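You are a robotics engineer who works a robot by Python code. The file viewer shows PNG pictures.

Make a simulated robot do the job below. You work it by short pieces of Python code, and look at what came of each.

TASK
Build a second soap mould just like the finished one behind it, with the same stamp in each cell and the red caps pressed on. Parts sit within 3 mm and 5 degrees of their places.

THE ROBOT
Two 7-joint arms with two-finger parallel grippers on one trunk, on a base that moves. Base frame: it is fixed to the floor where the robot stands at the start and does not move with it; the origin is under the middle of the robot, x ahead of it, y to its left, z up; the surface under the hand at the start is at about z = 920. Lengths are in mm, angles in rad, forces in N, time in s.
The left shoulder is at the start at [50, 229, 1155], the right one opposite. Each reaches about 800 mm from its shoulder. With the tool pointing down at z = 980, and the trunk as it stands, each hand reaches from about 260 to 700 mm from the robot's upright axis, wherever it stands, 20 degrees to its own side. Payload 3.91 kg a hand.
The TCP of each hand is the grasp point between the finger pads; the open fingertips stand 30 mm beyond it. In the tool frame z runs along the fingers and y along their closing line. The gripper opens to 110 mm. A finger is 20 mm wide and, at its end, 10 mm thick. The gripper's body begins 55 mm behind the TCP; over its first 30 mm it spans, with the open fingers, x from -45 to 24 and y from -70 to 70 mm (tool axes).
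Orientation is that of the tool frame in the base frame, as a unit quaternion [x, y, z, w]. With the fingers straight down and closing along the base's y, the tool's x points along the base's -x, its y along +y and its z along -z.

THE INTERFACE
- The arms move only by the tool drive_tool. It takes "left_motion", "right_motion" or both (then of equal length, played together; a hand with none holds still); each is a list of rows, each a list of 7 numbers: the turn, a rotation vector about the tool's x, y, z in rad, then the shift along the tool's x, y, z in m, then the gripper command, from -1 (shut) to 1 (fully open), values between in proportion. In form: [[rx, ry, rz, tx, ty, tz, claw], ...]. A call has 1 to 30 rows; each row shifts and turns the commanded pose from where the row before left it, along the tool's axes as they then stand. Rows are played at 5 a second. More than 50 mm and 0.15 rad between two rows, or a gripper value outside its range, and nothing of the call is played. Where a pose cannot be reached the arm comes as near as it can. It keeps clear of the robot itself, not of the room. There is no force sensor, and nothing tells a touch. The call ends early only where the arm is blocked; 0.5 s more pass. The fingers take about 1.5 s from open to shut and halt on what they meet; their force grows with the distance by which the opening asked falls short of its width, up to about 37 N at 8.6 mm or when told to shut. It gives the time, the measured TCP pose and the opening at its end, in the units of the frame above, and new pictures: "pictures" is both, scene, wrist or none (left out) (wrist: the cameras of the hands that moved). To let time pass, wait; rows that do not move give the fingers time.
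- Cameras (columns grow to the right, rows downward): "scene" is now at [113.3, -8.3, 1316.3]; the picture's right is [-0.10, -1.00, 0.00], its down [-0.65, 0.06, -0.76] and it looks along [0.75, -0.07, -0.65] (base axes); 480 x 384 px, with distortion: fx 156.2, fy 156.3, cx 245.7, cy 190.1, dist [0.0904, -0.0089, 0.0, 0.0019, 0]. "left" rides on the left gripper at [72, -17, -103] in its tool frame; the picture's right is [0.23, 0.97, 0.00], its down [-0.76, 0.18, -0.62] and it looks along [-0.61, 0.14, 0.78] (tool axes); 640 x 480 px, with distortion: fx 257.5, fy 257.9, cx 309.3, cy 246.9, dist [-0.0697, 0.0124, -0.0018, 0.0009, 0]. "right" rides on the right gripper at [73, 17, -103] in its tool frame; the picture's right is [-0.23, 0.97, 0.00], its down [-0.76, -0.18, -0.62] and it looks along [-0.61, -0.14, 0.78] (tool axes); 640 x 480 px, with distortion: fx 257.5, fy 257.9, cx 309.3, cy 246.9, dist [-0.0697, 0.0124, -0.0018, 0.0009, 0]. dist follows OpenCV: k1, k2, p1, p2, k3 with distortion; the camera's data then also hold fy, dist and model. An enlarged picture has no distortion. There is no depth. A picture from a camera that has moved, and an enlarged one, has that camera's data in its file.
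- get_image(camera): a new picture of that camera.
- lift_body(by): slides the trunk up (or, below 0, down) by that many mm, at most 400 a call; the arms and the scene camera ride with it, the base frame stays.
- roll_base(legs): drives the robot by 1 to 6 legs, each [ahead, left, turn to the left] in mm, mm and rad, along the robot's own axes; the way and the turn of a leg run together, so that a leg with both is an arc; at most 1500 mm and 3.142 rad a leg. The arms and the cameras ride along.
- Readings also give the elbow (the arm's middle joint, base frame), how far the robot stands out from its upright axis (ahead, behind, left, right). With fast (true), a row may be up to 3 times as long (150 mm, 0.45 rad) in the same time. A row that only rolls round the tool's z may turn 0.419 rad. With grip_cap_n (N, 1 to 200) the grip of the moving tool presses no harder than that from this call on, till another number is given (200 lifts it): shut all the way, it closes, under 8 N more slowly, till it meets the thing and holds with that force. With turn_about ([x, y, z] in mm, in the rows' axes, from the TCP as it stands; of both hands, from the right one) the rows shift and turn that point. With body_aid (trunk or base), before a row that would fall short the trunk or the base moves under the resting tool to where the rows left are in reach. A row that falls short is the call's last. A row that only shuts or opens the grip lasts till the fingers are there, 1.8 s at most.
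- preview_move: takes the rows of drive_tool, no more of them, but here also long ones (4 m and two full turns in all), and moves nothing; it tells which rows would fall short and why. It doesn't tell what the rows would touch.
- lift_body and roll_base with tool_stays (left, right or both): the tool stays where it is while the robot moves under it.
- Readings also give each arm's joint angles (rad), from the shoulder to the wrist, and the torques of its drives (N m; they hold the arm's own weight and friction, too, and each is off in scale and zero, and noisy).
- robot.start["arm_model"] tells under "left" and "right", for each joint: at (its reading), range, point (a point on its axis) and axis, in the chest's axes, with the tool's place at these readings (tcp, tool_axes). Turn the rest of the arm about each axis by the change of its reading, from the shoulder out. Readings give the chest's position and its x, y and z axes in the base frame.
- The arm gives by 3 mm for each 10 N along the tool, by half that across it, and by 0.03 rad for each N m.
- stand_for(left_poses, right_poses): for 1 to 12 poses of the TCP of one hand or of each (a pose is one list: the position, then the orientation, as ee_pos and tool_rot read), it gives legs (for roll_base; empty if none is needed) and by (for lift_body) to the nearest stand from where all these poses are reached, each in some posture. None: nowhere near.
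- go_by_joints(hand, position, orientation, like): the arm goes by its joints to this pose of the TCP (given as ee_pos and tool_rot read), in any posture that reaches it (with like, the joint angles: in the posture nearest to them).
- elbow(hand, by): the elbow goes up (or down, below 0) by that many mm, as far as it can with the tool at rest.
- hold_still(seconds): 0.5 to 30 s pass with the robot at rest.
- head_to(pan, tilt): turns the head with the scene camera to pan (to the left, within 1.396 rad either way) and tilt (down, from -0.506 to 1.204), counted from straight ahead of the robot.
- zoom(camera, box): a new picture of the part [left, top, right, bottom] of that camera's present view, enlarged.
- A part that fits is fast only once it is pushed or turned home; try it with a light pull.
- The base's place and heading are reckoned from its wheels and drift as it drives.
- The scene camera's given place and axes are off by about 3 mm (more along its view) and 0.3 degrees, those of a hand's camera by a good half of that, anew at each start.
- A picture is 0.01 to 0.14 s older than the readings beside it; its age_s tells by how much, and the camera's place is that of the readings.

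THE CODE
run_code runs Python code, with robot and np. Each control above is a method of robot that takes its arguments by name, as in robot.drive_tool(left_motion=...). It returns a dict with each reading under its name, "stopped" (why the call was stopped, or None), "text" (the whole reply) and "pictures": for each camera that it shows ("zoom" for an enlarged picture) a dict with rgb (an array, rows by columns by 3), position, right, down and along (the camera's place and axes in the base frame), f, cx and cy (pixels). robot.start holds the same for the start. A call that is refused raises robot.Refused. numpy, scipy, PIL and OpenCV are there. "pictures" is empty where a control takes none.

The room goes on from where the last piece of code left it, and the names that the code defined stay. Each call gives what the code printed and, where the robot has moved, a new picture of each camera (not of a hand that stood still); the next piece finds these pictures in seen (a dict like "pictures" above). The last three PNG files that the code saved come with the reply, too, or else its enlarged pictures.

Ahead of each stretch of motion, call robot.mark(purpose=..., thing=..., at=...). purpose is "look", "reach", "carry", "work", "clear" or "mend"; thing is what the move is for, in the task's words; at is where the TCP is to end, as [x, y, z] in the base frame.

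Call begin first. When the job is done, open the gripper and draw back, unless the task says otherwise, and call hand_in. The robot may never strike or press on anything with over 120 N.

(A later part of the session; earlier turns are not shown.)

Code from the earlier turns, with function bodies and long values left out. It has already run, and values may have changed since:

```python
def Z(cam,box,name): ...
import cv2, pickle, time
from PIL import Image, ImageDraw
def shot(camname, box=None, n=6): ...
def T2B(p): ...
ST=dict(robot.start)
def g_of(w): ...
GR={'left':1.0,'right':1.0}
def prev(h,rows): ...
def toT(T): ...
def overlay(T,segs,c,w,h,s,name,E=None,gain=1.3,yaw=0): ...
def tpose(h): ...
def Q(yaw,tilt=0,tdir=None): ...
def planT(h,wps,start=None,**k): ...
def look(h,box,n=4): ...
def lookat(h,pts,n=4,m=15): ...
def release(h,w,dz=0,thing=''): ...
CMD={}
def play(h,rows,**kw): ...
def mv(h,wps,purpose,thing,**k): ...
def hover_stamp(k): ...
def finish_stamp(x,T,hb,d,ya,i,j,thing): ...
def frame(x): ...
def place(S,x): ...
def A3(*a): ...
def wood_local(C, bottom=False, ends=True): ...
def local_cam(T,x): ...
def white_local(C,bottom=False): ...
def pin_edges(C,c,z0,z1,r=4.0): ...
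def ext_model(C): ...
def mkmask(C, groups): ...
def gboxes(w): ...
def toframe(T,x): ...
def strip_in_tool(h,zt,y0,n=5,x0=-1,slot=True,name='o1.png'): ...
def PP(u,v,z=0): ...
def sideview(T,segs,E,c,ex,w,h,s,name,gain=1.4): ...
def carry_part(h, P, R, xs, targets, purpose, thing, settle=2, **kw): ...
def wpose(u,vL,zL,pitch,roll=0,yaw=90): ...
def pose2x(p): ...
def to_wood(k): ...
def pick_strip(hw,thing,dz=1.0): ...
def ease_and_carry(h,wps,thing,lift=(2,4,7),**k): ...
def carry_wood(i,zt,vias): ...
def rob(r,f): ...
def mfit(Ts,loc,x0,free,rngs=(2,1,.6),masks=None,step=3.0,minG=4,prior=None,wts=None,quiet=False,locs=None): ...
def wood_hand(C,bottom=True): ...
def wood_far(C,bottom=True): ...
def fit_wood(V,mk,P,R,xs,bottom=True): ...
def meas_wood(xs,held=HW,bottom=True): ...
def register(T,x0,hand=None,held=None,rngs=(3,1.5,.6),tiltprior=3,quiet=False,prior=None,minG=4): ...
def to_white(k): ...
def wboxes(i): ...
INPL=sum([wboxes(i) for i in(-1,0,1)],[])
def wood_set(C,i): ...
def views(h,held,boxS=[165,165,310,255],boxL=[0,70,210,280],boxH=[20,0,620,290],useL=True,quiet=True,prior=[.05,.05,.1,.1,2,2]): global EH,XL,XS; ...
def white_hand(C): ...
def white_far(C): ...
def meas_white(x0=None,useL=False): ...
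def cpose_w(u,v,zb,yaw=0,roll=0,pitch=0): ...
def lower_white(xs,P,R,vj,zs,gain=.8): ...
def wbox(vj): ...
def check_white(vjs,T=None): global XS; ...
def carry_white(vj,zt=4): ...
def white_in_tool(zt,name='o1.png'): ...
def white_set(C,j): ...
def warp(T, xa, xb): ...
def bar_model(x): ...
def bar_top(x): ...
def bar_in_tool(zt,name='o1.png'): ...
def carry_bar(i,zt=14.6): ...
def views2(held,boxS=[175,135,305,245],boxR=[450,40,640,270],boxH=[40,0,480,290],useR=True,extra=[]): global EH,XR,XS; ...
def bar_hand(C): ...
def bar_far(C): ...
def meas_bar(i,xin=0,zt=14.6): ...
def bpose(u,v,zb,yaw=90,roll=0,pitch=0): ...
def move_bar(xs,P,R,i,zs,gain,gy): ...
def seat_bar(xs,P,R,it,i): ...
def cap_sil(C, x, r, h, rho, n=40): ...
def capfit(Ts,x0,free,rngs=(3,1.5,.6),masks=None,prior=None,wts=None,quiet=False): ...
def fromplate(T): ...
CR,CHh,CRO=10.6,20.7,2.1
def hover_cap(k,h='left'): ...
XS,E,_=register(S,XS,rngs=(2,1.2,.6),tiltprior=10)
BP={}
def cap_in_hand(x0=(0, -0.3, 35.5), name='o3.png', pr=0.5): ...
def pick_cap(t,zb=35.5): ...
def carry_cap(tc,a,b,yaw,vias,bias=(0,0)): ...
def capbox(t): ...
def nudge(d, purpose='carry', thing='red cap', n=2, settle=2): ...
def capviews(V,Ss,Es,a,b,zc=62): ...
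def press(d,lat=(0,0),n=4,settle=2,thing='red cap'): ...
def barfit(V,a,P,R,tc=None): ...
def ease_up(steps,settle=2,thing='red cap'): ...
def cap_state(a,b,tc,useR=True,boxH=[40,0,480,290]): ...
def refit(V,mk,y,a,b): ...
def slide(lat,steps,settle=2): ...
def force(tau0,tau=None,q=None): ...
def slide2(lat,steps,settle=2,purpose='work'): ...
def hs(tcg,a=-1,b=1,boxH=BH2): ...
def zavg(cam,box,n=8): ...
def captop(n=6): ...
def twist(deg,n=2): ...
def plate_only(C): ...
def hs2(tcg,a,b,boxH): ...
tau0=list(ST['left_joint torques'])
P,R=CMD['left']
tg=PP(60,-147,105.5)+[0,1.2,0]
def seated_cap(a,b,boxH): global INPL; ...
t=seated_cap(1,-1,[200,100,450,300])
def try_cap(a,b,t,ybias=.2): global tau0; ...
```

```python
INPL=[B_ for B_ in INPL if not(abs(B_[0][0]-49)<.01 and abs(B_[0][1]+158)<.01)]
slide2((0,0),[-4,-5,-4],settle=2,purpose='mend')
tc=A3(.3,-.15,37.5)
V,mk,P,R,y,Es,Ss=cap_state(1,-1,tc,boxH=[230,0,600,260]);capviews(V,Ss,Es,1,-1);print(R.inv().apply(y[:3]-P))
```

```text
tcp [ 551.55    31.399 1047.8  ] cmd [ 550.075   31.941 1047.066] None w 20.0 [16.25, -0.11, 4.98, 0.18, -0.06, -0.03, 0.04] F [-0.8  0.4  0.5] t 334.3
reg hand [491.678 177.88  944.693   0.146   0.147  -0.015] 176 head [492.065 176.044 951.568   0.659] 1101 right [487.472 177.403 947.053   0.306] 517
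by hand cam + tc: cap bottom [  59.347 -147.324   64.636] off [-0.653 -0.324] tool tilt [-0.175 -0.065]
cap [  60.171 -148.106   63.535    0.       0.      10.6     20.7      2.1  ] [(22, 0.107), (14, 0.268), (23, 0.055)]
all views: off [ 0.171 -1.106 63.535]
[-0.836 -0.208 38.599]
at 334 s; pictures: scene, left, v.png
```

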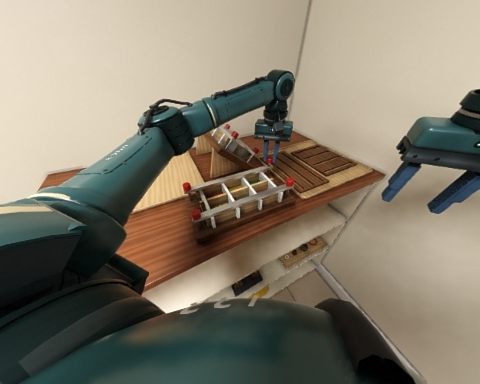

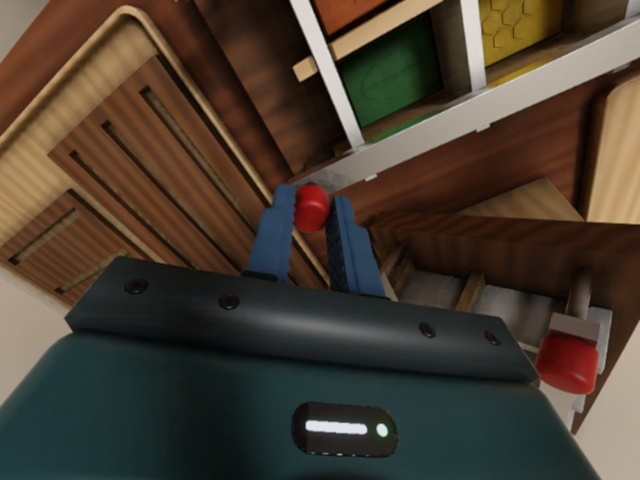

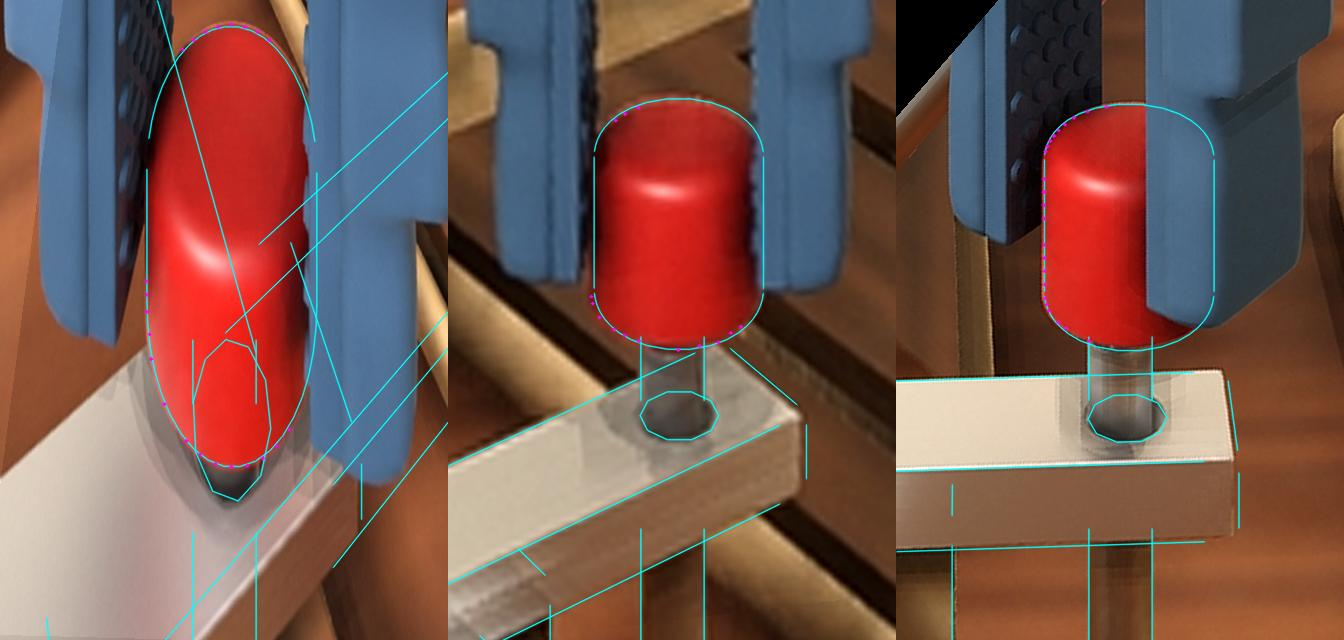

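```python
tc=A3(-.6,-.2,38.4);BH5=[230,0,600,260]
slide((0,.5),[.6,2,3.5,3.5,2.6],settle=2);print(force(tau0))
V,mk,P,R,y,Es,Ss=cap_state(1,-1,tc,boxH=BH5);capviews(V,Ss,Es,1,-1)
```

```text
tcp [ 551.546   32.205 1035.9  ] cmd [ 550.075   32.441 1034.866] None w 20.0 [15.61, 1.6, 4.5, -0.69, -0.66, -0.2, 0.04]
[ 2.3  1.3 -0.8]
reg hand [489.929 177.923 944.759   0.258   0.147  -0.004] 161 head [491.963 175.961 951.57    0.655] 1055 right [488.077 178.41  946.14    0.254] 309
by hand cam + tc: cap bottom [  59.537 -146.503   52.221] off [-0.463  0.497] tool tilt [-0.323 -0.109]
cap [  59.502 -146.626   52.456    0.       0.      10.6     20.7      2.1  ] [(29, 0.072), (7, 0.434), (30, 0.173)]
all views: off [-0.498  0.374 52.456]
at 336 s; pictures: scene, left, v.png
```

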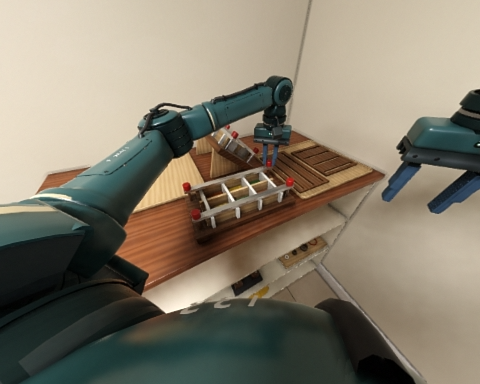

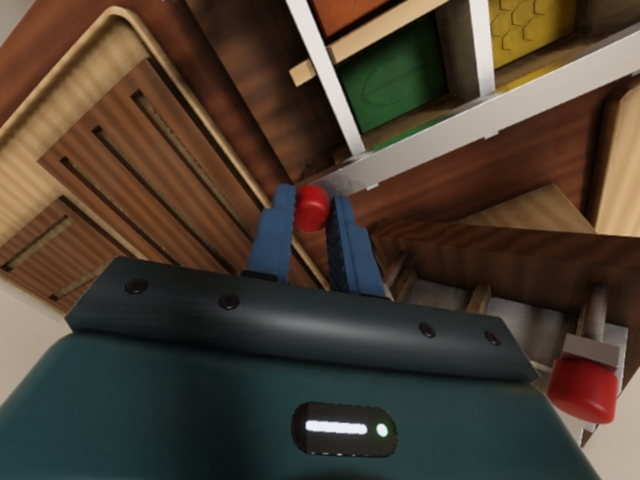

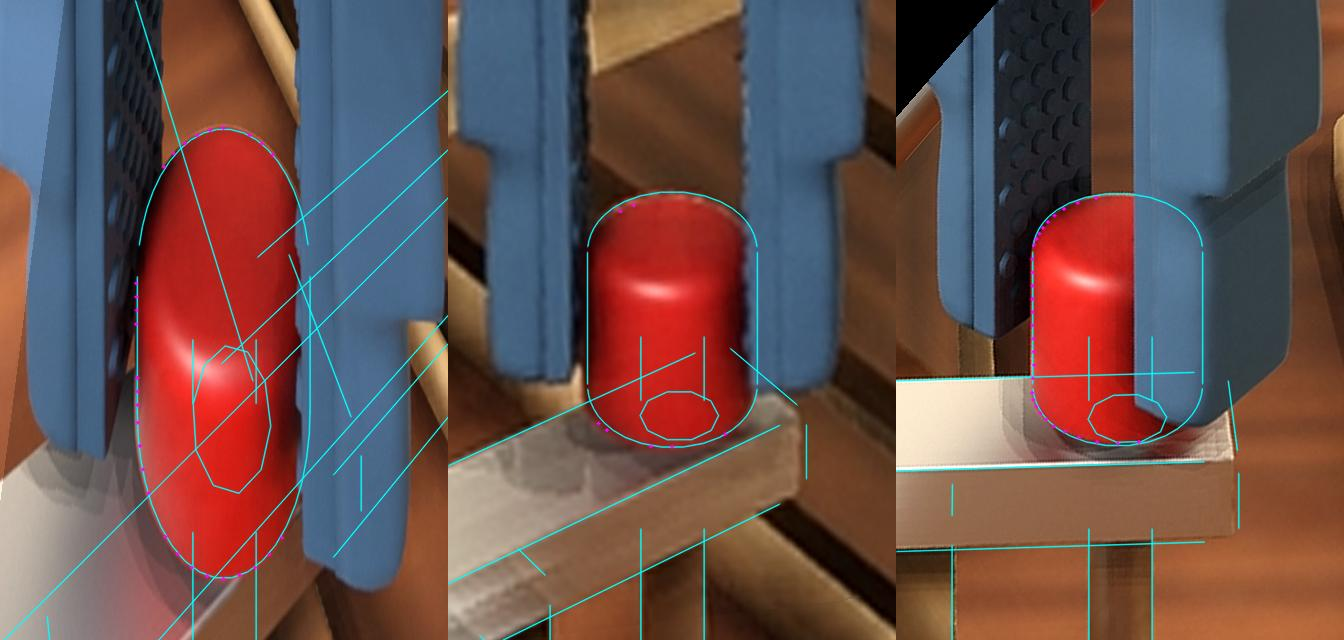

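```python
slide((-.4,-.35),[.6,2.0],settle=0)
slide2((.3,.6),[4.5,4.5,4.5,4],settle=2)
V,mk,P,R,y,Es,Ss=cap_state(1,-1,tc,boxH=BH5);capviews(V,Ss,Es,1,-1)
zt=tpose('left')[0][2];d=zt-.5-CMD['left'][0][2]
slide2((-.3,-.6),list(-d*np.array([.38,.3,.2,.12])),settle=1)
bx=[255,152,285,176];i0=zavg('scene',bx,4)
for k in range(5):
    if force(tau0)[2]>3.2: break
    ease_up([.7],settle=1);print(force(tau0))
i1=zavg('scene',bx,4);Image.fromarray(np.hstack([i0,i1]).astype(np.uint8)).save('z.png')
```

```text
tcp [ 550.727   32.3   1032.5  ] cmd [ 549.675   32.091 1032.266] None w 20.0 [15.06, 0.9, 4.71, 0.38, -0.18, -0.02, 0.07]
tcp [ 550.045   32.111 1032.   ] cmd [ 549.975   32.691 1014.766] None w 20.0 [-0.42, -0.17, -3.01, -0.01, 0.35, -0.21, -0.02] F [ -1.7   1.2 -29.8] t 337.7
reg hand [491.858 178.413 944.71    0.106   0.155  -0.027] 157 head [492.07  176.004 951.435   0.65 ] 1071 right [489.648 177.648 947.113   0.281] 438
by hand cam + tc: cap bottom [  59.38  -146.611   48.735] off [-0.62   0.389] tool tilt [ 0.396 -1.083]
cap [  59.436 -146.681   49.21     0.       0.      10.6     20.7      2.1  ] [(23, 0.126), (6, 0.274), (26, 0.05)]
all views: off [-0.564  0.319 49.21 ]
tcp [ 550.382   31.852 1032.1  ] cmd [ 549.675   32.091 1031.5  ] None w 20.0 [15.68, 0.79, 4.79, -0.99, -0.58, 0.15, -0.02] F [ 2.3 -1.2 -1.2] t 338.8
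tcp [ 550.382   31.852 1032.1  ] cmd [ 549.675   32.091 1032.2  ] None w 20.0 [16.4, 0.78, 5.0, -0.44, -0.54, 0.16, 0.03]
[ 1.6 -0.4  0.3]
tcp [ 550.382   31.852 1032.1  ] cmd [ 549.675   32.091 1032.9  ] None w 20.0 [17.4, 1.4, 5.04, -0.84, -0.62, -0.26, 0.0]
[2.3 1.1 2.2]
tcp [ 550.382   31.852 1032.1  ] cmd [ 549.675   32.091 1033.6  ] None w 20.1 [17.23, 1.33, 5.05, -1.04, -0.55, -0.26, 0.01]
[2.4 0.8 1.9]
tcp [ 550.295   31.74  1032.1  ] cmd [ 549.675   32.091 1034.3  ] None w 20.1 [18.1, 1.71, 5.8, -0.51, -0.49, 0.15, 0.01]
[2.5 0.7 3.7]
at 341 s; pictures: scene, left, v.png, z.png
```

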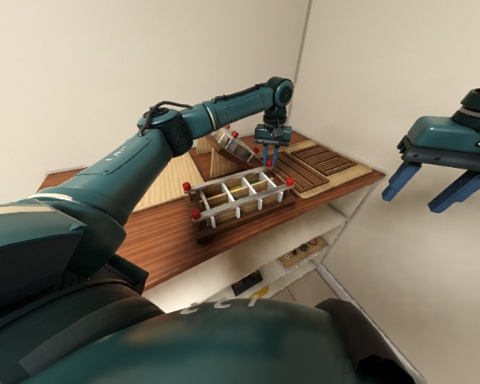

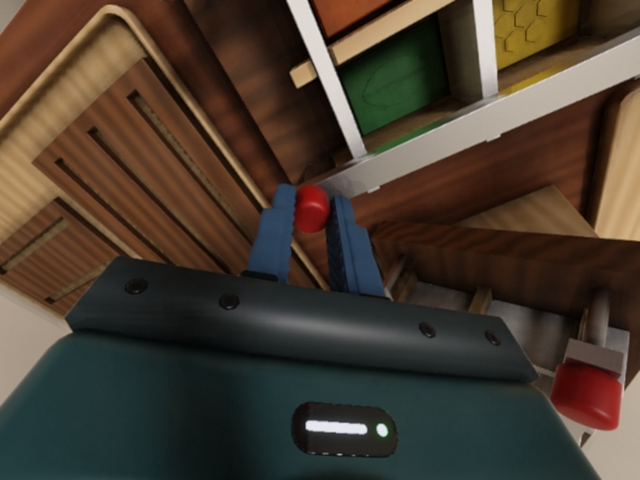

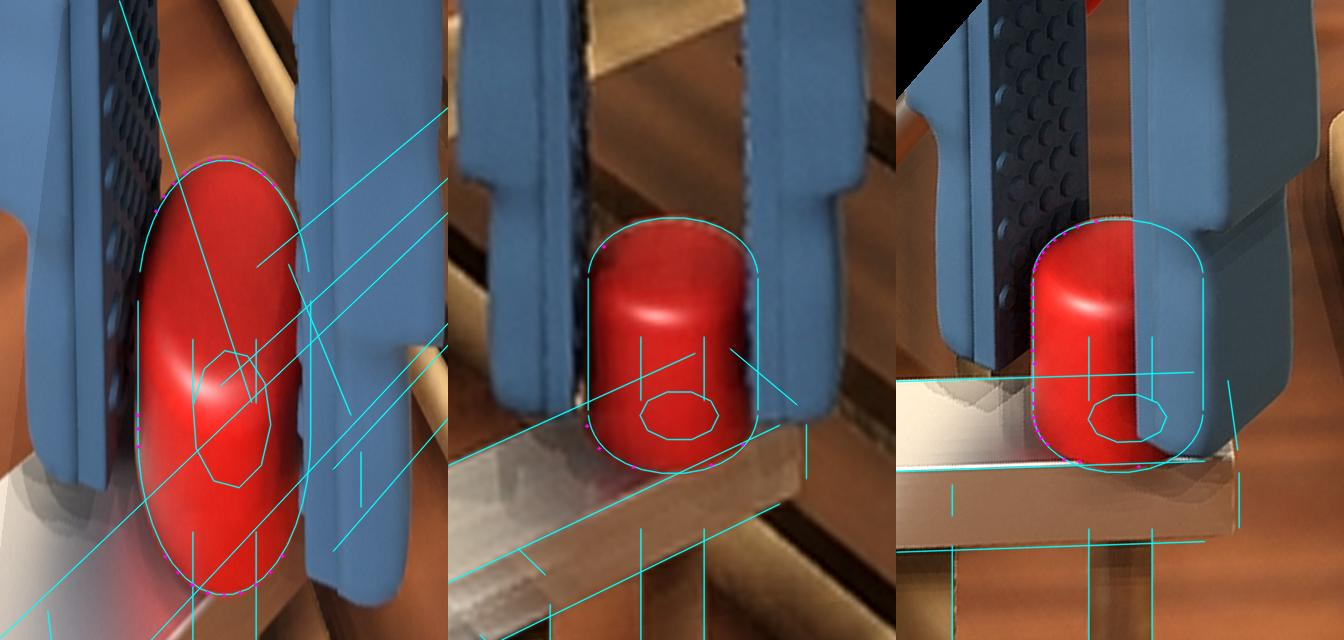

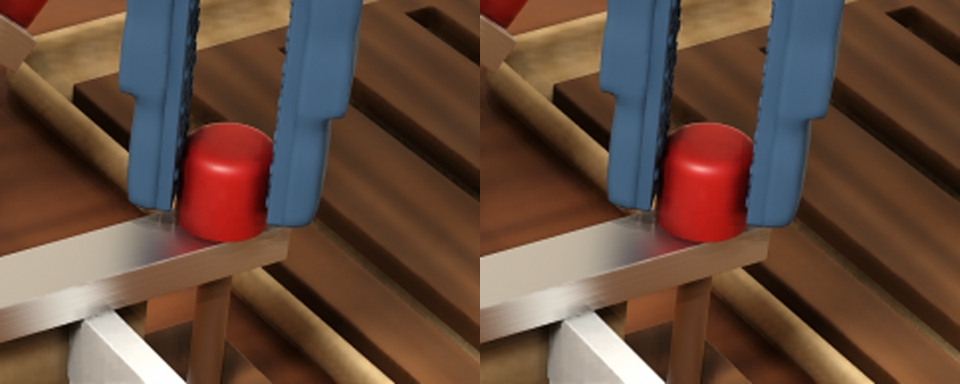

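```python
nudge([-.5,-.1,.5],purpose='work',n=1,settle=1);F=force(tau0);print(F,ST['left_joint torques'])
i0=zavg('scene',bx,4)
if F[2]>3.5:
    robot.mark(purpose='clear',thing='red cap',at=T2B(CMD['left'][0]-A3(0,0,3)).tolist())
    g=GR['left'];play('left',[[0,0,0,0,0,.003,g],[0,0,0,0,0,0,g],[0,0,0,0,0,0,g_of(25)]]);print('open',ST['left_width'],tpose('left')[0],CMD['left'][0],force(tau0))
    cap_in_hand(tc,'o3.png',pr=1.)
i1=zavg('scene',bx,4);Image.fromarray(np.hstack([i0,i1]).astype(np.uint8)).save('z.png')
```

```text
tcp [ 550.308   31.641 1032.1  ] cmd [ 549.175   31.989 1034.8  ] None w 20.1
[ 2.1 -2.7  3.1] [18.28, 0.2, 5.89, -0.73, -0.49, 0.54, -0.03]
at 342 s; pictures: scene, z.png
```

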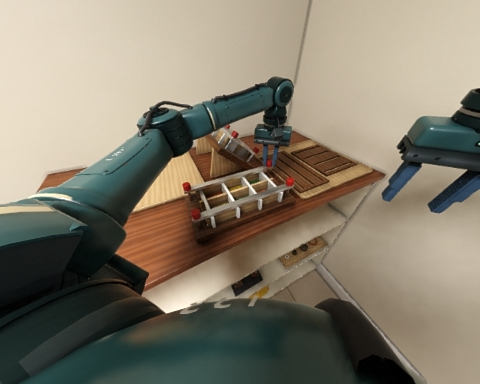

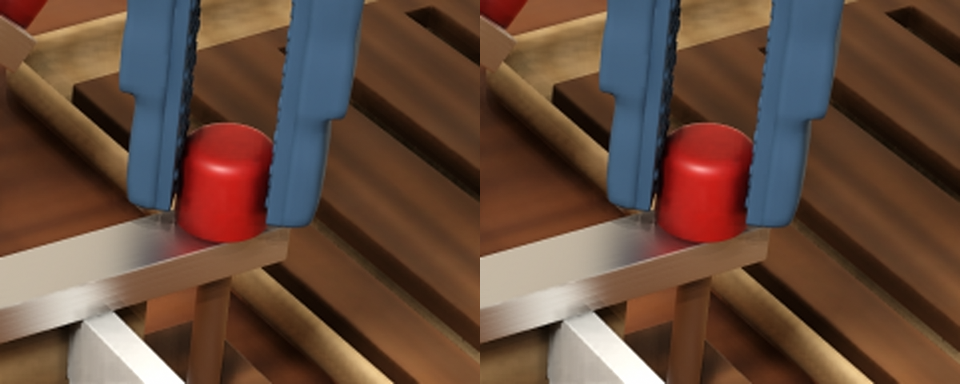

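```python
R=CMD['left'][1];d=R.inv().apply([.3,.3,-3.3])
robot.mark(purpose='clear',thing='red cap',at=T2B(CMD['left'][0]-A3(0,0,3)).tolist())
g=GR['left'];play('left',[[0,0,0,*[float(x/1000) for x in d],g],[0,0,0,0,0,0,g],[0,0,0,0,0,0,g_of(25)]]);print('open',ST['left_width'],tpose('left')[0],CMD['left'][0],force(tau0),ST['left_joint torques'])
t1=cap_in_hand(tc,'o3.png',pr=1.)
i1=zavg('scene',bx,4);Image.fromarray(np.hstack([i0,i1]).astype(np.uint8)).save('z.png')
```

```text
open 24.9 [ 551.821   31.636 1032.1  ] [ 549.475   32.289 1031.5  ] [-0.4  1.3  0.1] [15.74, 0.65, 5.18, 0.33, -0.04, 0.02, 0.07]
held cap bottom in tool [ 0.109 -0.065 38.297] tilt [ 0.785 -0.179] 39 0.127
at 343 s; pictures: scene, left, o3.png, z.png
```

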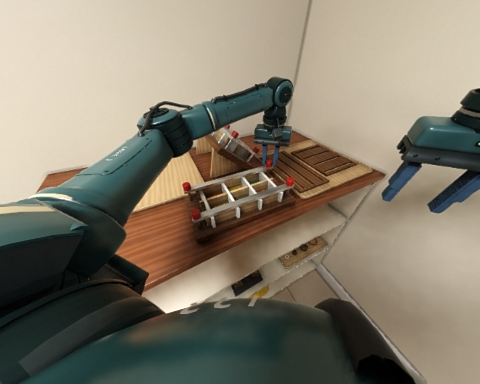

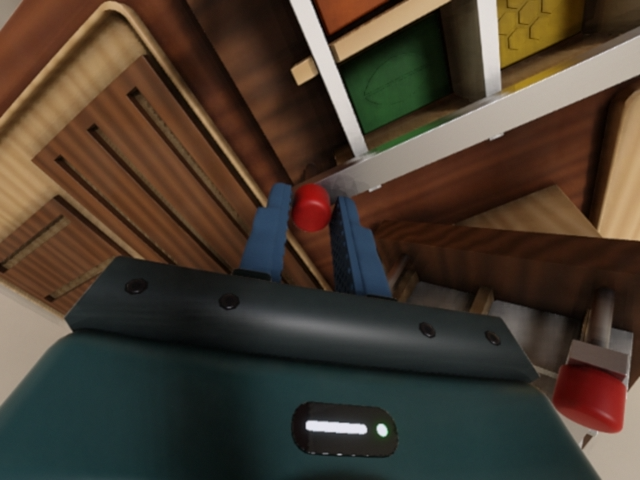

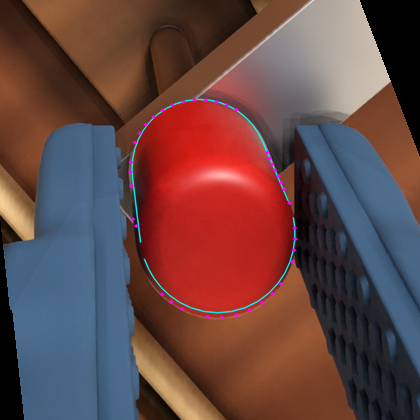

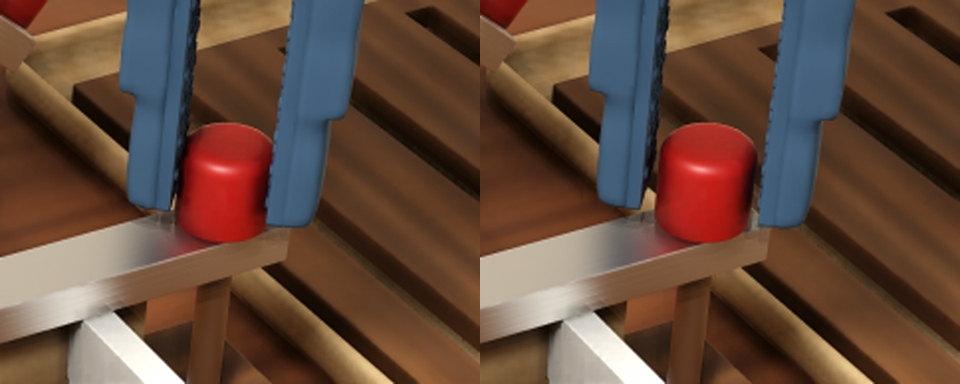

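```python
tau0=list(ST['left_joint torques'])
robot.mark(purpose='work',thing='red cap',at=T2B(CMD['left'][0]+A3(0,0,3)).tolist())
play('left',[[0,0,0,0,0,0,g_of(10)]]);print('w',ST['left_width'],tpose('left')[0],CMD['left'][0],force(tau0),ST['left_joint torques'])
i0=zavg('scene',bx,4);z0=tpose('left')[0][2]
for s_ in(1.5,.9,.7,.7):
    ease_up([s_],settle=1);F=force(tau0);print(F)
    if F[2]>3.8 or tpose('left')[0][2]-z0>2.2: break
i1=zavg('scene',bx,4);Image.fromarray(np.hstack([i0,i1]).astype(np.uint8)).save('z.png')
```

```text
w 20.2 [ 551.537   31.498 1032.1  ] [ 549.475   32.289 1031.5  ] [0.5 0.  0.5] [16.16, 0.7, 5.05, -0.06, -0.15, -0.15, 0.02]
tcp [ 551.55    31.399 1032.1  ] cmd [ 549.475   32.289 1033.   ] None w 20.1 [17.51, 0.33, 5.59, -0.05, -0.21, -0.1, 0.07]
[ 0.4 -0.6  2.7]
tcp [ 551.55    31.399 1032.1  ] cmd [ 549.475   32.289 1033.9  ] None w 20.1 [18.88, 0.63, 6.46, -0.38, -0.15, -0.01, 0.0]
[ 1.2 -1.   5.2]
at 344 s; pictures: scene, left, z.png
```

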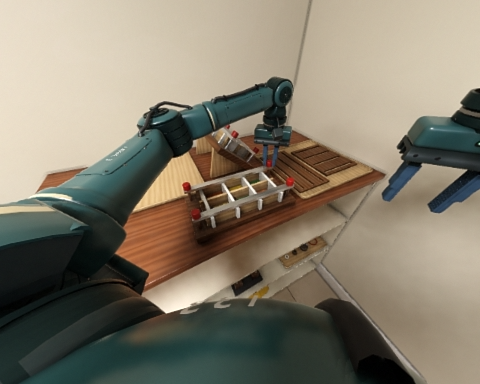

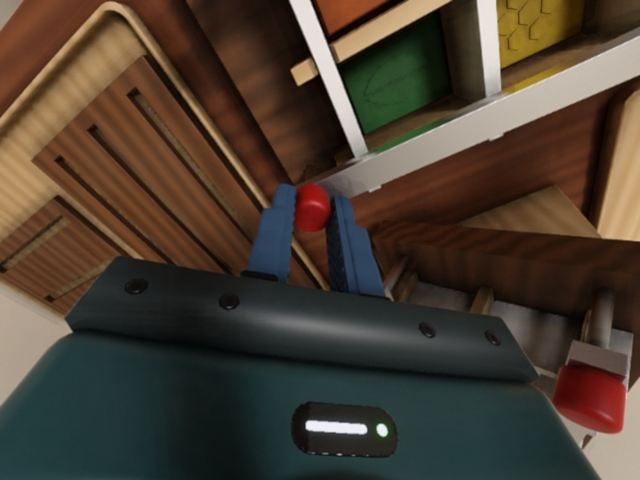

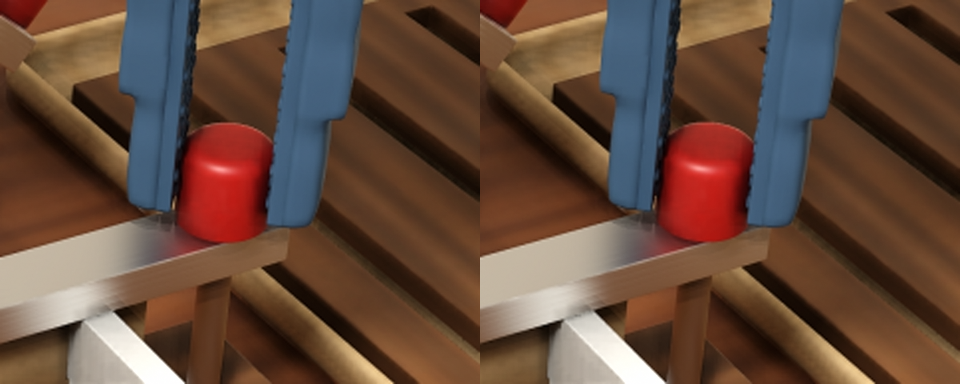

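```python
def let_go(dz,w=30):
    robot.mark(purpose='clear',thing='red cap',at=T2B(CMD['left'][0]-A3(0,0,dz)).tolist())
    g=GR['left'];play('left',[[0,0,0,0,0,dz/1000,g],[0,0,0,0,0,0,g],[0,0,0,0,0,0,g_of(w)]]);print('open',ST['left_width'],force(tau0))
let_go(2.5)
INPL.append(((49,-158,50),(71,-136,71)))
P,R=CMD['left'];tg=PP(-60,-147,105.5)+[0,1.0,0]
mv('left',[(P+[0,0,28],R,None),([450,31,1060],Q(-40),30),(tg,Q(-40),30)],'reach','red cap')
t=seated_cap(-1,-1,[200,100,450,300]);print(ST['left_joint torques'])
```

```text
open 30.4 [-0.3 -0.4  0.7]
t 346.9 rows 8 err [1.092 0.819 0.661] w 30.4 elbow [ 517.  312. 1180.] q [ 1.65  0.37 -1.41  1.4   1.61 -1.77  1.24] chest z 1153.3
   sync diff [0.606 0.143 0.142] [-0.129  0.048  0.07 ]
cap [429.617  30.581 995.317   0.      0.     10.6    20.7     2.1  ] [(51, 0.043)]
cap bottom in tool [-0.212  0.068 55.546]
[14.31, 0.85, 5.95, -0.67, 0.03, -0.06, -0.01]
at 347 s; pictures: scene, left, o1.png
```

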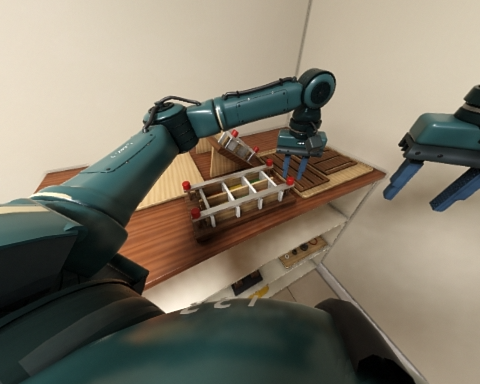

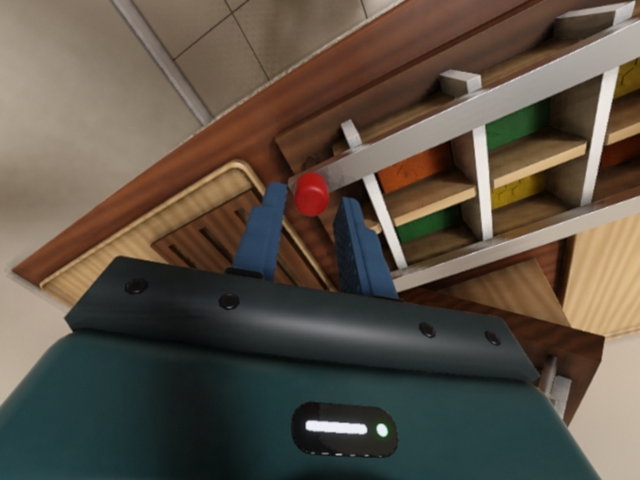

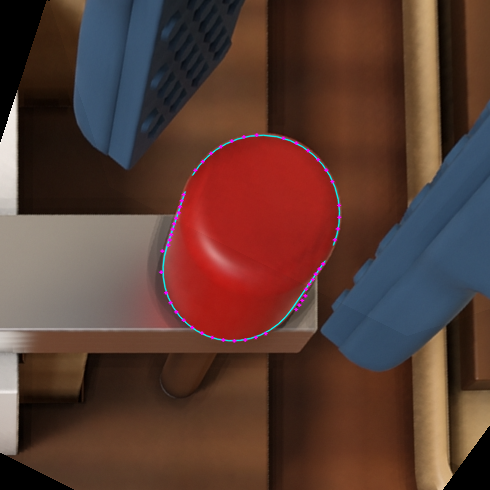

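```python
def try_cap(a,b,t,bx,ybias=.2,steps=(1.2,.8,.7,.7,.7)):
    global tau0
    g=g_of(25);dn=t[2]-37.5
    robot.mark(purpose='reach',thing='red cap',at=T2B(CMD['left'][0]-A3(0,0,dn)).tolist())
    play('left',[[0,0,0,float(t[0]*.5/1000),ybias/1000,float(dn*.55/1000),GR['left']],[0,0,0,0,0,float(dn*.45/1000),g],[0,0,0,0,0,0,g],[0,0,0,0,0,0,g]])
    tau0=list(ST['left_joint torques'])
    t1=cap_in_hand((t[0]*.5,0,37.5),'o3.png',pr=1.);e=t1[1]+.12
    rows=([[0,0,0,0,float(e*.8/1000),0,g],[0,0,0,0,0,0,g]] if abs(e)>.3 else [])+[[0,0,0,0,0,0,g_of(10)]]
    play('left',rows);print('w',ST['left_width'],tpose('left')[0],CMD['left'][0],force(tau0),ST['left_joint torques'])
    i0=zavg('scene',bx,4);z0=tpose('left')[0][2];n=0
    for s_ in steps:
        ease_up([s_],settle=1);F=force(tau0);print(F);n+=s_
        if F[2]>3.6 or tpose('left')[0][2]-z0>2.2: break
    i1=zavg('scene',bx,4);Image.fromarray(np.hstack([i0,i1]).astype(np.uint8)).save('z.png');return n,F
bx=[276,169,306,193]
n,F=try_cap(-1,-1,t,bx,ybias=.15)
```

```text
held cap bottom in tool [ 0.151 -0.306 37.473] tilt [ 0.258 -0.039] 50 0.036
w 20.3 [ 429.328   30.651 1034.1  ] [ 429.512   31.436 1033.214] [-0.3 -0.8 -0.5] [14.76, 0.32, 5.75, -0.28, -0.02, -0.01, 0.03]
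tcp [ 429.328   30.651 1034.1  ] cmd [ 429.512   31.436 1034.414] None w 20.3 [15.85, 0.8, 6.62, -0.03, -0.12, 0.07, 0.1]
[ 0.  -0.2  2.2]
tcp [ 429.328   30.651 1034.1  ] cmd [ 429.512   31.436 1035.214] None w 20.3 [17.01, 1.01, 7.57, -0.24, -0.19, 0.1, 0.1]
[ 0.5 -0.6  4.7]
at 349 s; pictures: scene, left, o3.png, z.png
```

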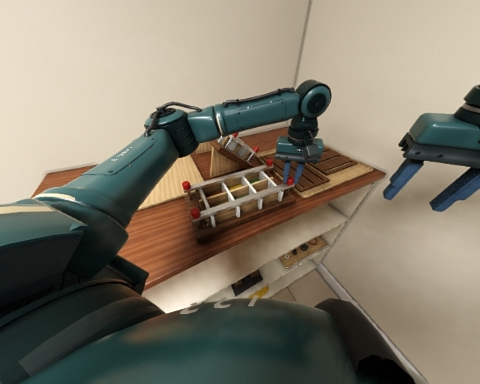

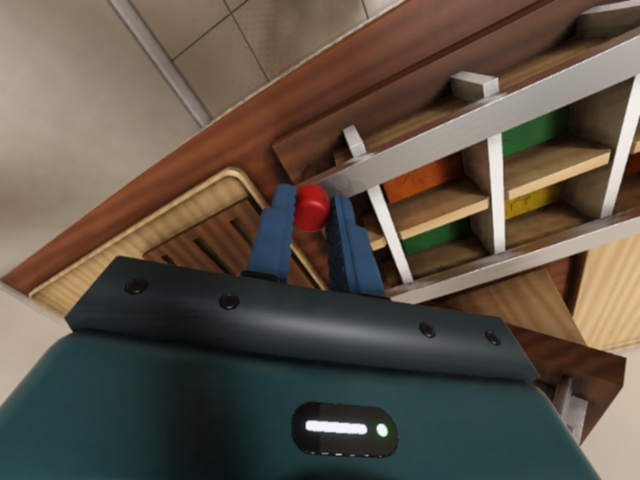

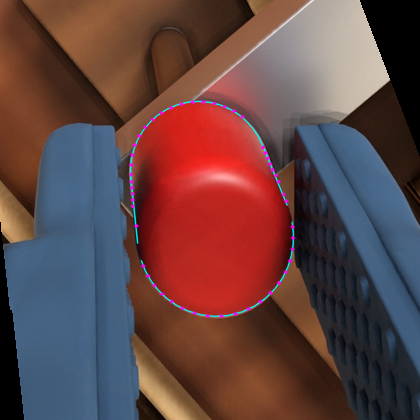

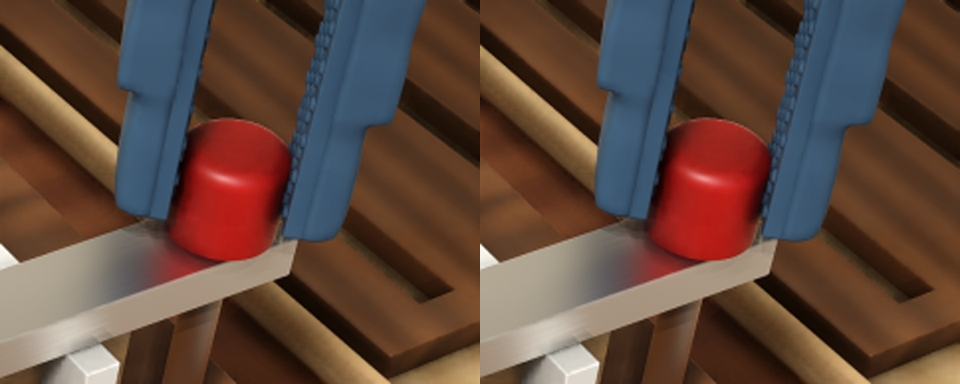

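```python
let_go(2.0)
P,R=CMD['left'];tg=PP(60,147,105.5)+[0,1.0,0]
mv('left',[(P+[0,0,28],R,None),([535,295,1062],Q(-40),30),(tg+[0,0,6],Q(-40),30),(tg,Q(-40),30)],'reach','red cap')
t=seated_cap(1,1,[200,100,450,300]);print(ST['left_joint torques'])
```

```text
open 30.2 [-0.1 -0.1 -0.7]
t 353.0 rows 13 err [ 2.197 -1.686  0.261] w 30.2 elbow [ 540.  612. 1165.] q [ 1.67  1.39 -1.36  2.08  1.74 -1.82  0.91] chest z 1151.8
   sync diff [ 1.158 -2.263  0.293] [-0.048  0.017  0.048]
cap [547.776 324.529 995.396   0.      0.     10.6    20.7     2.1  ] [(46, 0.114)]
cap bottom in tool [ 1.61   0.885 56.163]
[6.56, -0.9, 5.18, -1.35, -0.09, -0.12, 0.09]
at 353 s; pictures: scene, left, o1.png
```

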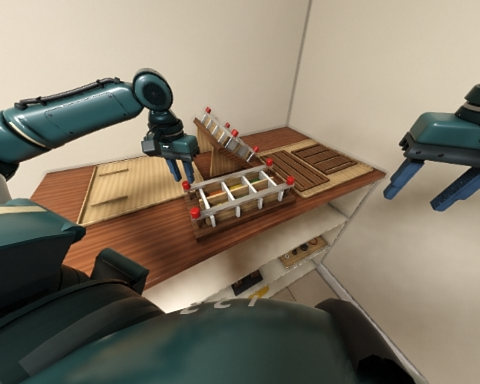

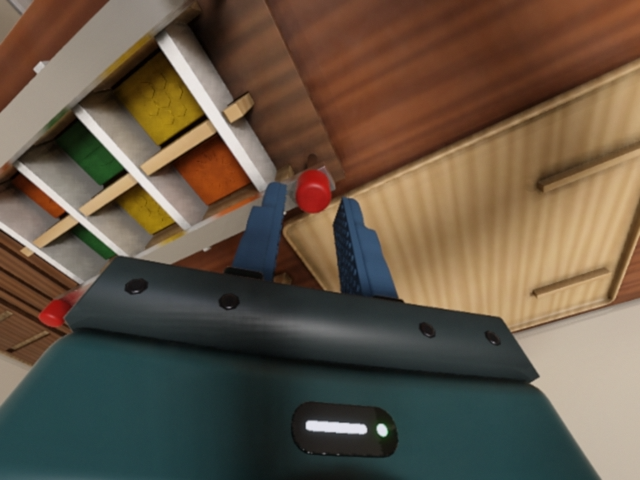

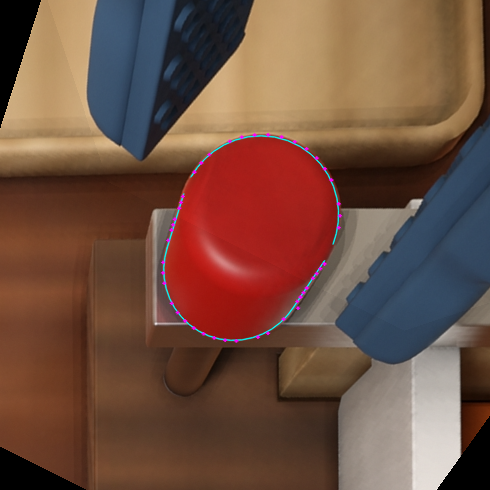

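```python
bx=[172,172,202,196]
n,F=try_cap(1,1,A3(0.4,t[1],t[2]),bx,ybias=.4,steps=(.9,.6,.6,.6,.6))
```

```text
held cap bottom in tool [ 0.545  0.819 37.357] tilt [ 0.02  -0.554] 45 0.111
w 20.9 [ 549.072  325.328 1033.7  ] [ 549.005  326.449 1032.62 ] [-0.3 -0.8 -1.5] [6.52, -0.11, 5.29, -0.94, -0.09, -0.14, 0.04]
tcp [ 549.072  325.328 1033.7  ] cmd [ 549.005  326.449 1033.52 ] None w 20.9 [6.53, -0.25, 5.22, -0.91, -0.08, -0.15, 0.05]
[-0.4 -1.1 -1.6]
tcp [ 549.059  325.427 1033.7  ] cmd [ 549.005  326.449 1034.12 ] None w 20.9 [7.15, 0.37, 5.55, -0.67, 0.14, -0.75, 0.07]
[-1.6  1.8  1.5]
tcp [ 549.059  325.427 1033.7  ] cmd [ 549.005  326.449 1034.72 ] None w 20.9 [6.92, 0.46, 5.56, -0.67, 0.17, -0.8, 0.03]
[-1.6  2.1  1.2]
tcp [ 549.159  325.44  1033.7  ] cmd [ 549.005  326.449 1035.32 ] None w 20.9 [7.72, 0.84, 6.18, -0.58, 0.13, -0.83, 0.07]
[-1.7  3.1  4.1]
at 357 s; pictures: scene, left, o3.png, z.png
```

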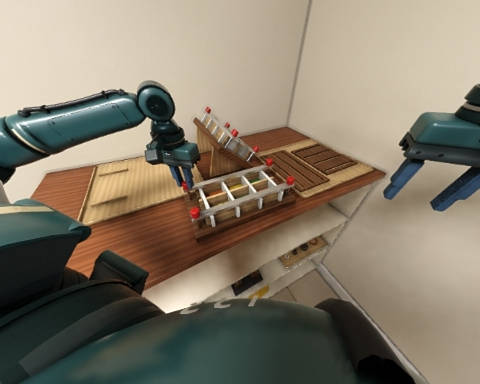

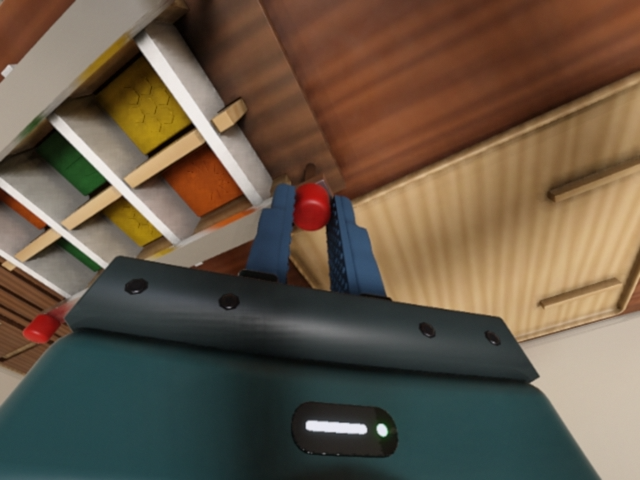

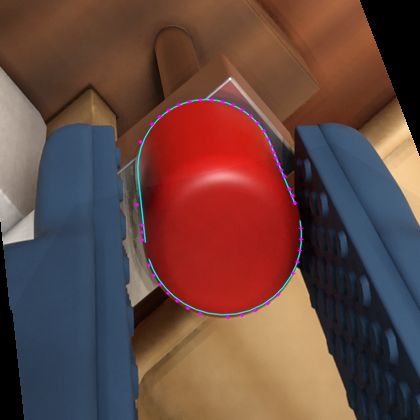

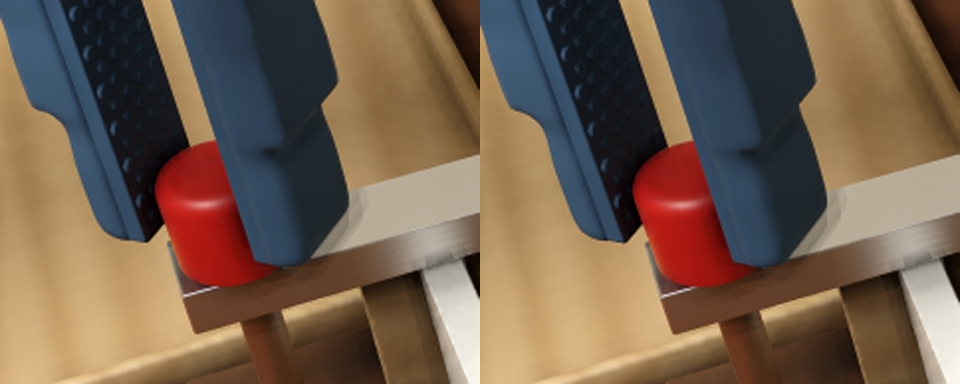

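```python
nudge([.3,-.6,.15],purpose='work',n=1,settle=1);F=force(tau0);print(F,ST['left_joint torques'])
i1=zavg('scene',bx,4);Image.fromarray(i1.astype(np.uint8)).save('z.png')
P,R=CMD['left']
for tgt,yw in(([470,470,1130],-40),([520,480,1140],-40),([560,470,1130],-40)):
    rows=planT('left',[(P+[0,0,40],R,None),(tgt,Q(yw),60)],CMD['left']);print(tgt,prev('left',rows)[:120])
```

```text
tcp [ 549.172  325.341 1033.7  ] cmd [ 549.307  325.85  1035.47 ] None w 20.9
[-0.4  0.7  3.9] [7.83, 0.53, 6.78, -0.91, -0.12, -0.19, 0.05]
[470, 470, 1130] every row is in reach
[520, 480, 1140] every row is in reach
[560, 470, 1130] every row is in reach
at 357 s; pictures: scene, z.png
```

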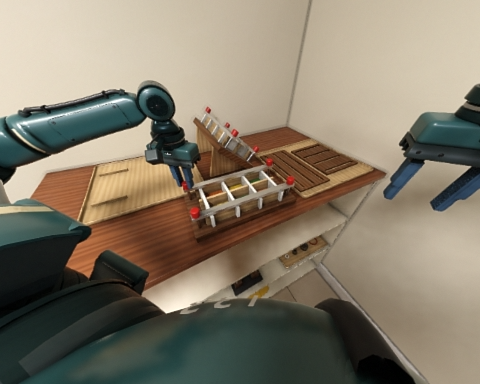

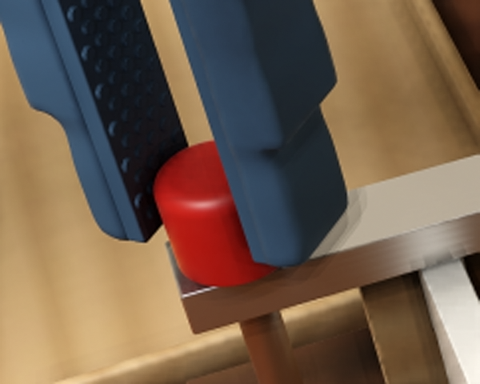

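```python
let_go(1.7)
P,R=CMD['left'];tg=PP(-60,147,105.5)+[0,1.5,0]
mv('left',[(P+[0,0,28],R,None),([450,326,1060],Q(-40),30),(tg,Q(-40),30)],'reach','red cap')
t=seated_cap(-1,1,[200,100,450,300]);print(ST['left_joint torques'],tpose('left')[0],CMD['left'][0])
```

```text
open 29.7 [-0.7 -0.7 -2.1]
t 360.1 rows 8 err [-0.831 -0.211 -0.139] w 29.7 elbow [ 551.  591. 1170.] q [ 1.66  1.31 -1.29  2.44  1.87 -1.78  1.37] chest z 1157.0
   sync diff [-0.762 -0.209 -0.256] [-0.156 -0.109  0.073]
cap [429.033 324.777 995.37    0.      0.     10.6    20.7     2.1  ] [(46, 0.113)]
cap bottom in tool [-1.495  0.309 55.5  ]
[5.42, -0.69, 3.86, -2.04, -0.04, 0.01, 0.0] [ 427.416  325.662 1051.1  ] [ 428.132  325.841 1051.2  ]
at 360 s; pictures: scene, left, o1.png
```

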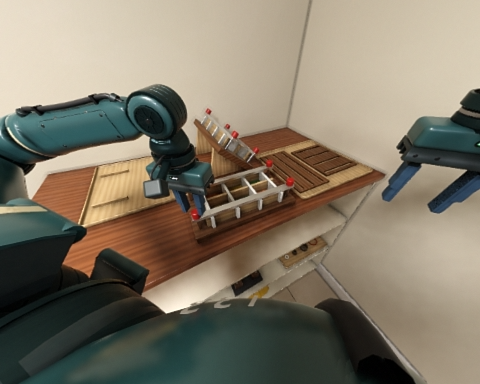

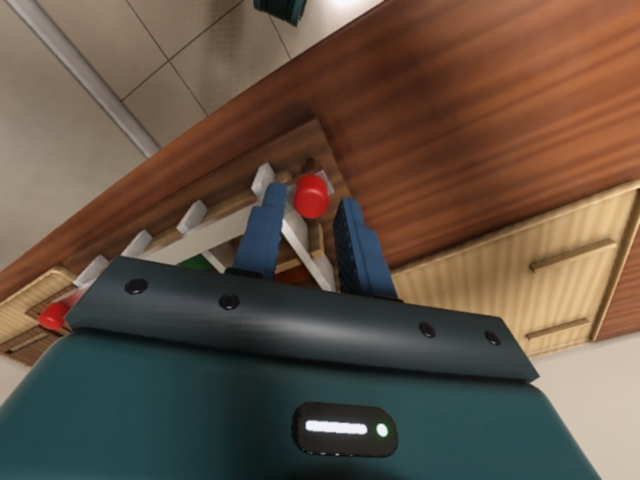

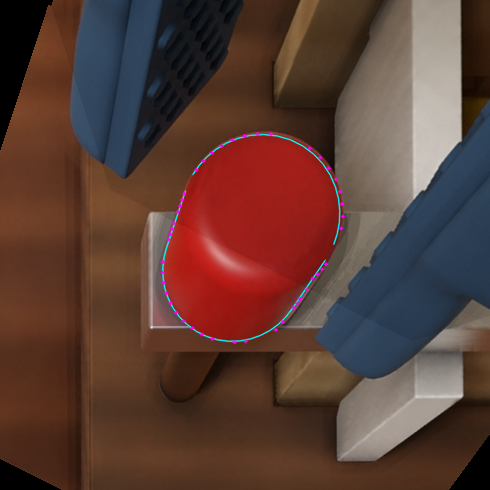

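```python
bx=[181,201,211,225]
n,F=try_cap(-1,1,t,bx,ybias=.1,steps=(.7,.6,.5,.5,.5))
```

```text
held cap bottom in tool [-0.371  1.402 37.324] tilt [-0.036 -0.645] 46 0.106
w 20.4 [ 428.757  325.432 1032.9  ] [ 429.557  326.363 1033.2  ] [-1.  -1.8 -0.4] [6.02, -0.75, 4.13, -1.31, 0.04, 0.19, 0.07]
tcp [ 429.029  325.669 1032.9  ] cmd [ 429.557  326.363 1033.9  ] None w 20.4 [7.18, 0.76, 5.46, -1.61, -0.12, -0.53, 0.03]
[1.6 2.5 6.5]
at 363 s; pictures: scene, left, o3.png, z.png
```

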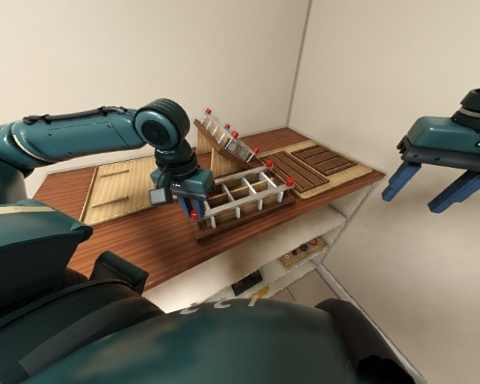

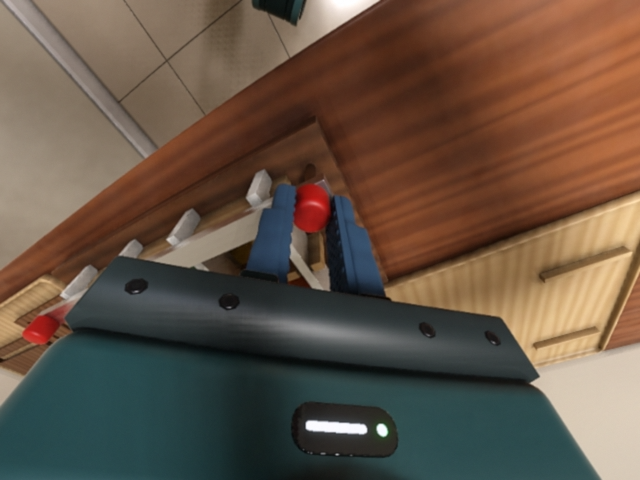

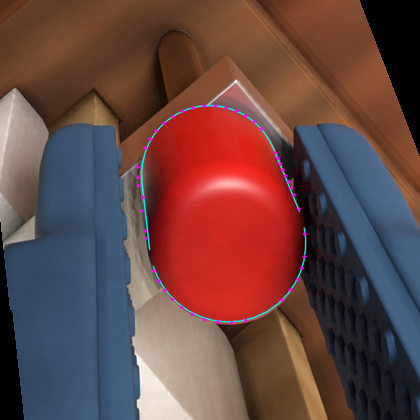

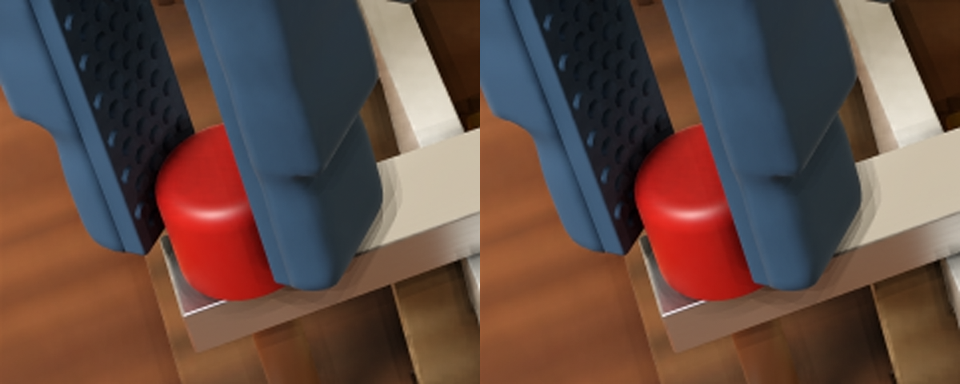

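```python
nudge([-.15,-.25,-.6],purpose='clear',n=1,settle=1);F=force(tau0);print(F,ST['left_joint torques'])
if F[2]>2.2:
    let_go(1.4,34)
    P,R=CMD['left']
    mv('left',[(P+[0,0,45],R,None),([470,400,1115],Q(-50),50),([520,480,1140],Q(-60),70)],'clear','red cap')
```

```text
tcp [ 428.929  325.657 1032.9  ] cmd [ 429.408  326.113 1033.3  ] None w 20.4
[-0.5  2.2  6. ] [6.94, 0.53, 5.19, -1.14, 0.31, -0.11, 0.07]
open 34.5 [ 1.3  0.3 -0.9]
t 368.2 rows 10 err [-0.452  1.223  1.2  ] w 72.5 elbow [ 421.  743. 1216.] q [ 1.15  1.99 -0.6   2.19  2.07 -1.93  0.23] chest z 1154.4
   sync diff [-0.601  1.075  0.24 ] [ 0.19   0.002 -0.059]
at 368 s; pictures: scene, left
```

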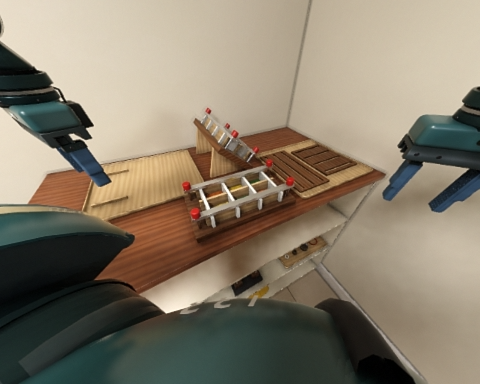

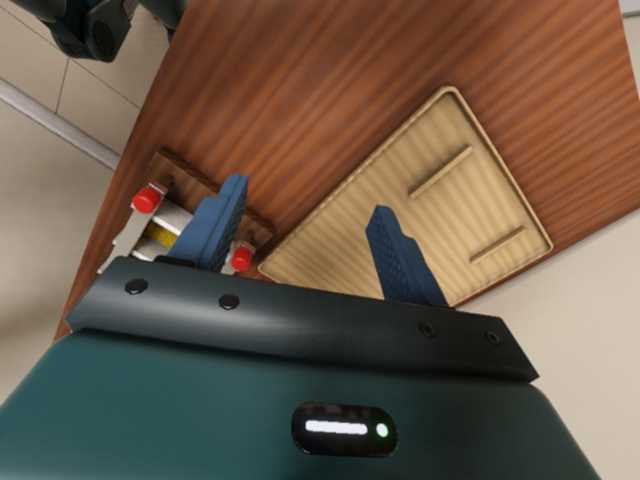

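```python
S=toT(shot('scene',[175,135,305,245],6));XS,E,_=register(S,XS,rngs=(2,1.2,.6),tiltprior=10,quiet=True);Sp=toframe(S,XS);print('plate',XS)
for a in(-1,1):
    for b in(-1,1):
        y,Es,Ss=capfit([Sp],[60*a,147*b,49.6,0,0,CR,CHh,CRO],[0,1,2],rngs=(2,1,.6),prior=[.5,.5,.02],quiet=True);print('cap',a,b,y[:3]-A3(60*a,147*b,0),len(Es[0]))
    mfit([Sp],bar_far,BP[a],[1,2,4],rngs=(2,1,.6))
im=zavg('scene',[172,145,312,250],4);Image.fromarray(cv2.resize(im,(1120,840),interpolation=cv2.INTER_CUBIC).clip(0,255).astype(np.uint8)).save('f1.png')
im=zavg('scene',[70,90,400,260],3);Image.fromarray(cv2.resize(im,(1200,960),interpolation=cv2.INTER_CUBIC).clip(0,255).astype(np.uint8)).save('f2.png')
print(ST['left_width'],ST['right_width'])
```

```text
plate [492.215 176.029 951.508   0.615  -0.165  -0.692]
cap -1 -1 [ 0.23   0.139 49.612] 37
cap -1 1 [ 0.024  0.203 49.763] 49
fit [-59.113  -0.148  49.881  89.967  -0.142   0.   ] [(250, 0.06)]
cap 1 -1 [ 0.17   0.128 48.819] 31
cap 1 1 [-0.041 -0.083 48.902] 35
fit [60.062 -1.208 49.942 89.861 -0.009  0.   ] [(199, 0.081)]
72.5 49.5
at 368 s; pictures: f1.png, f2.png
```

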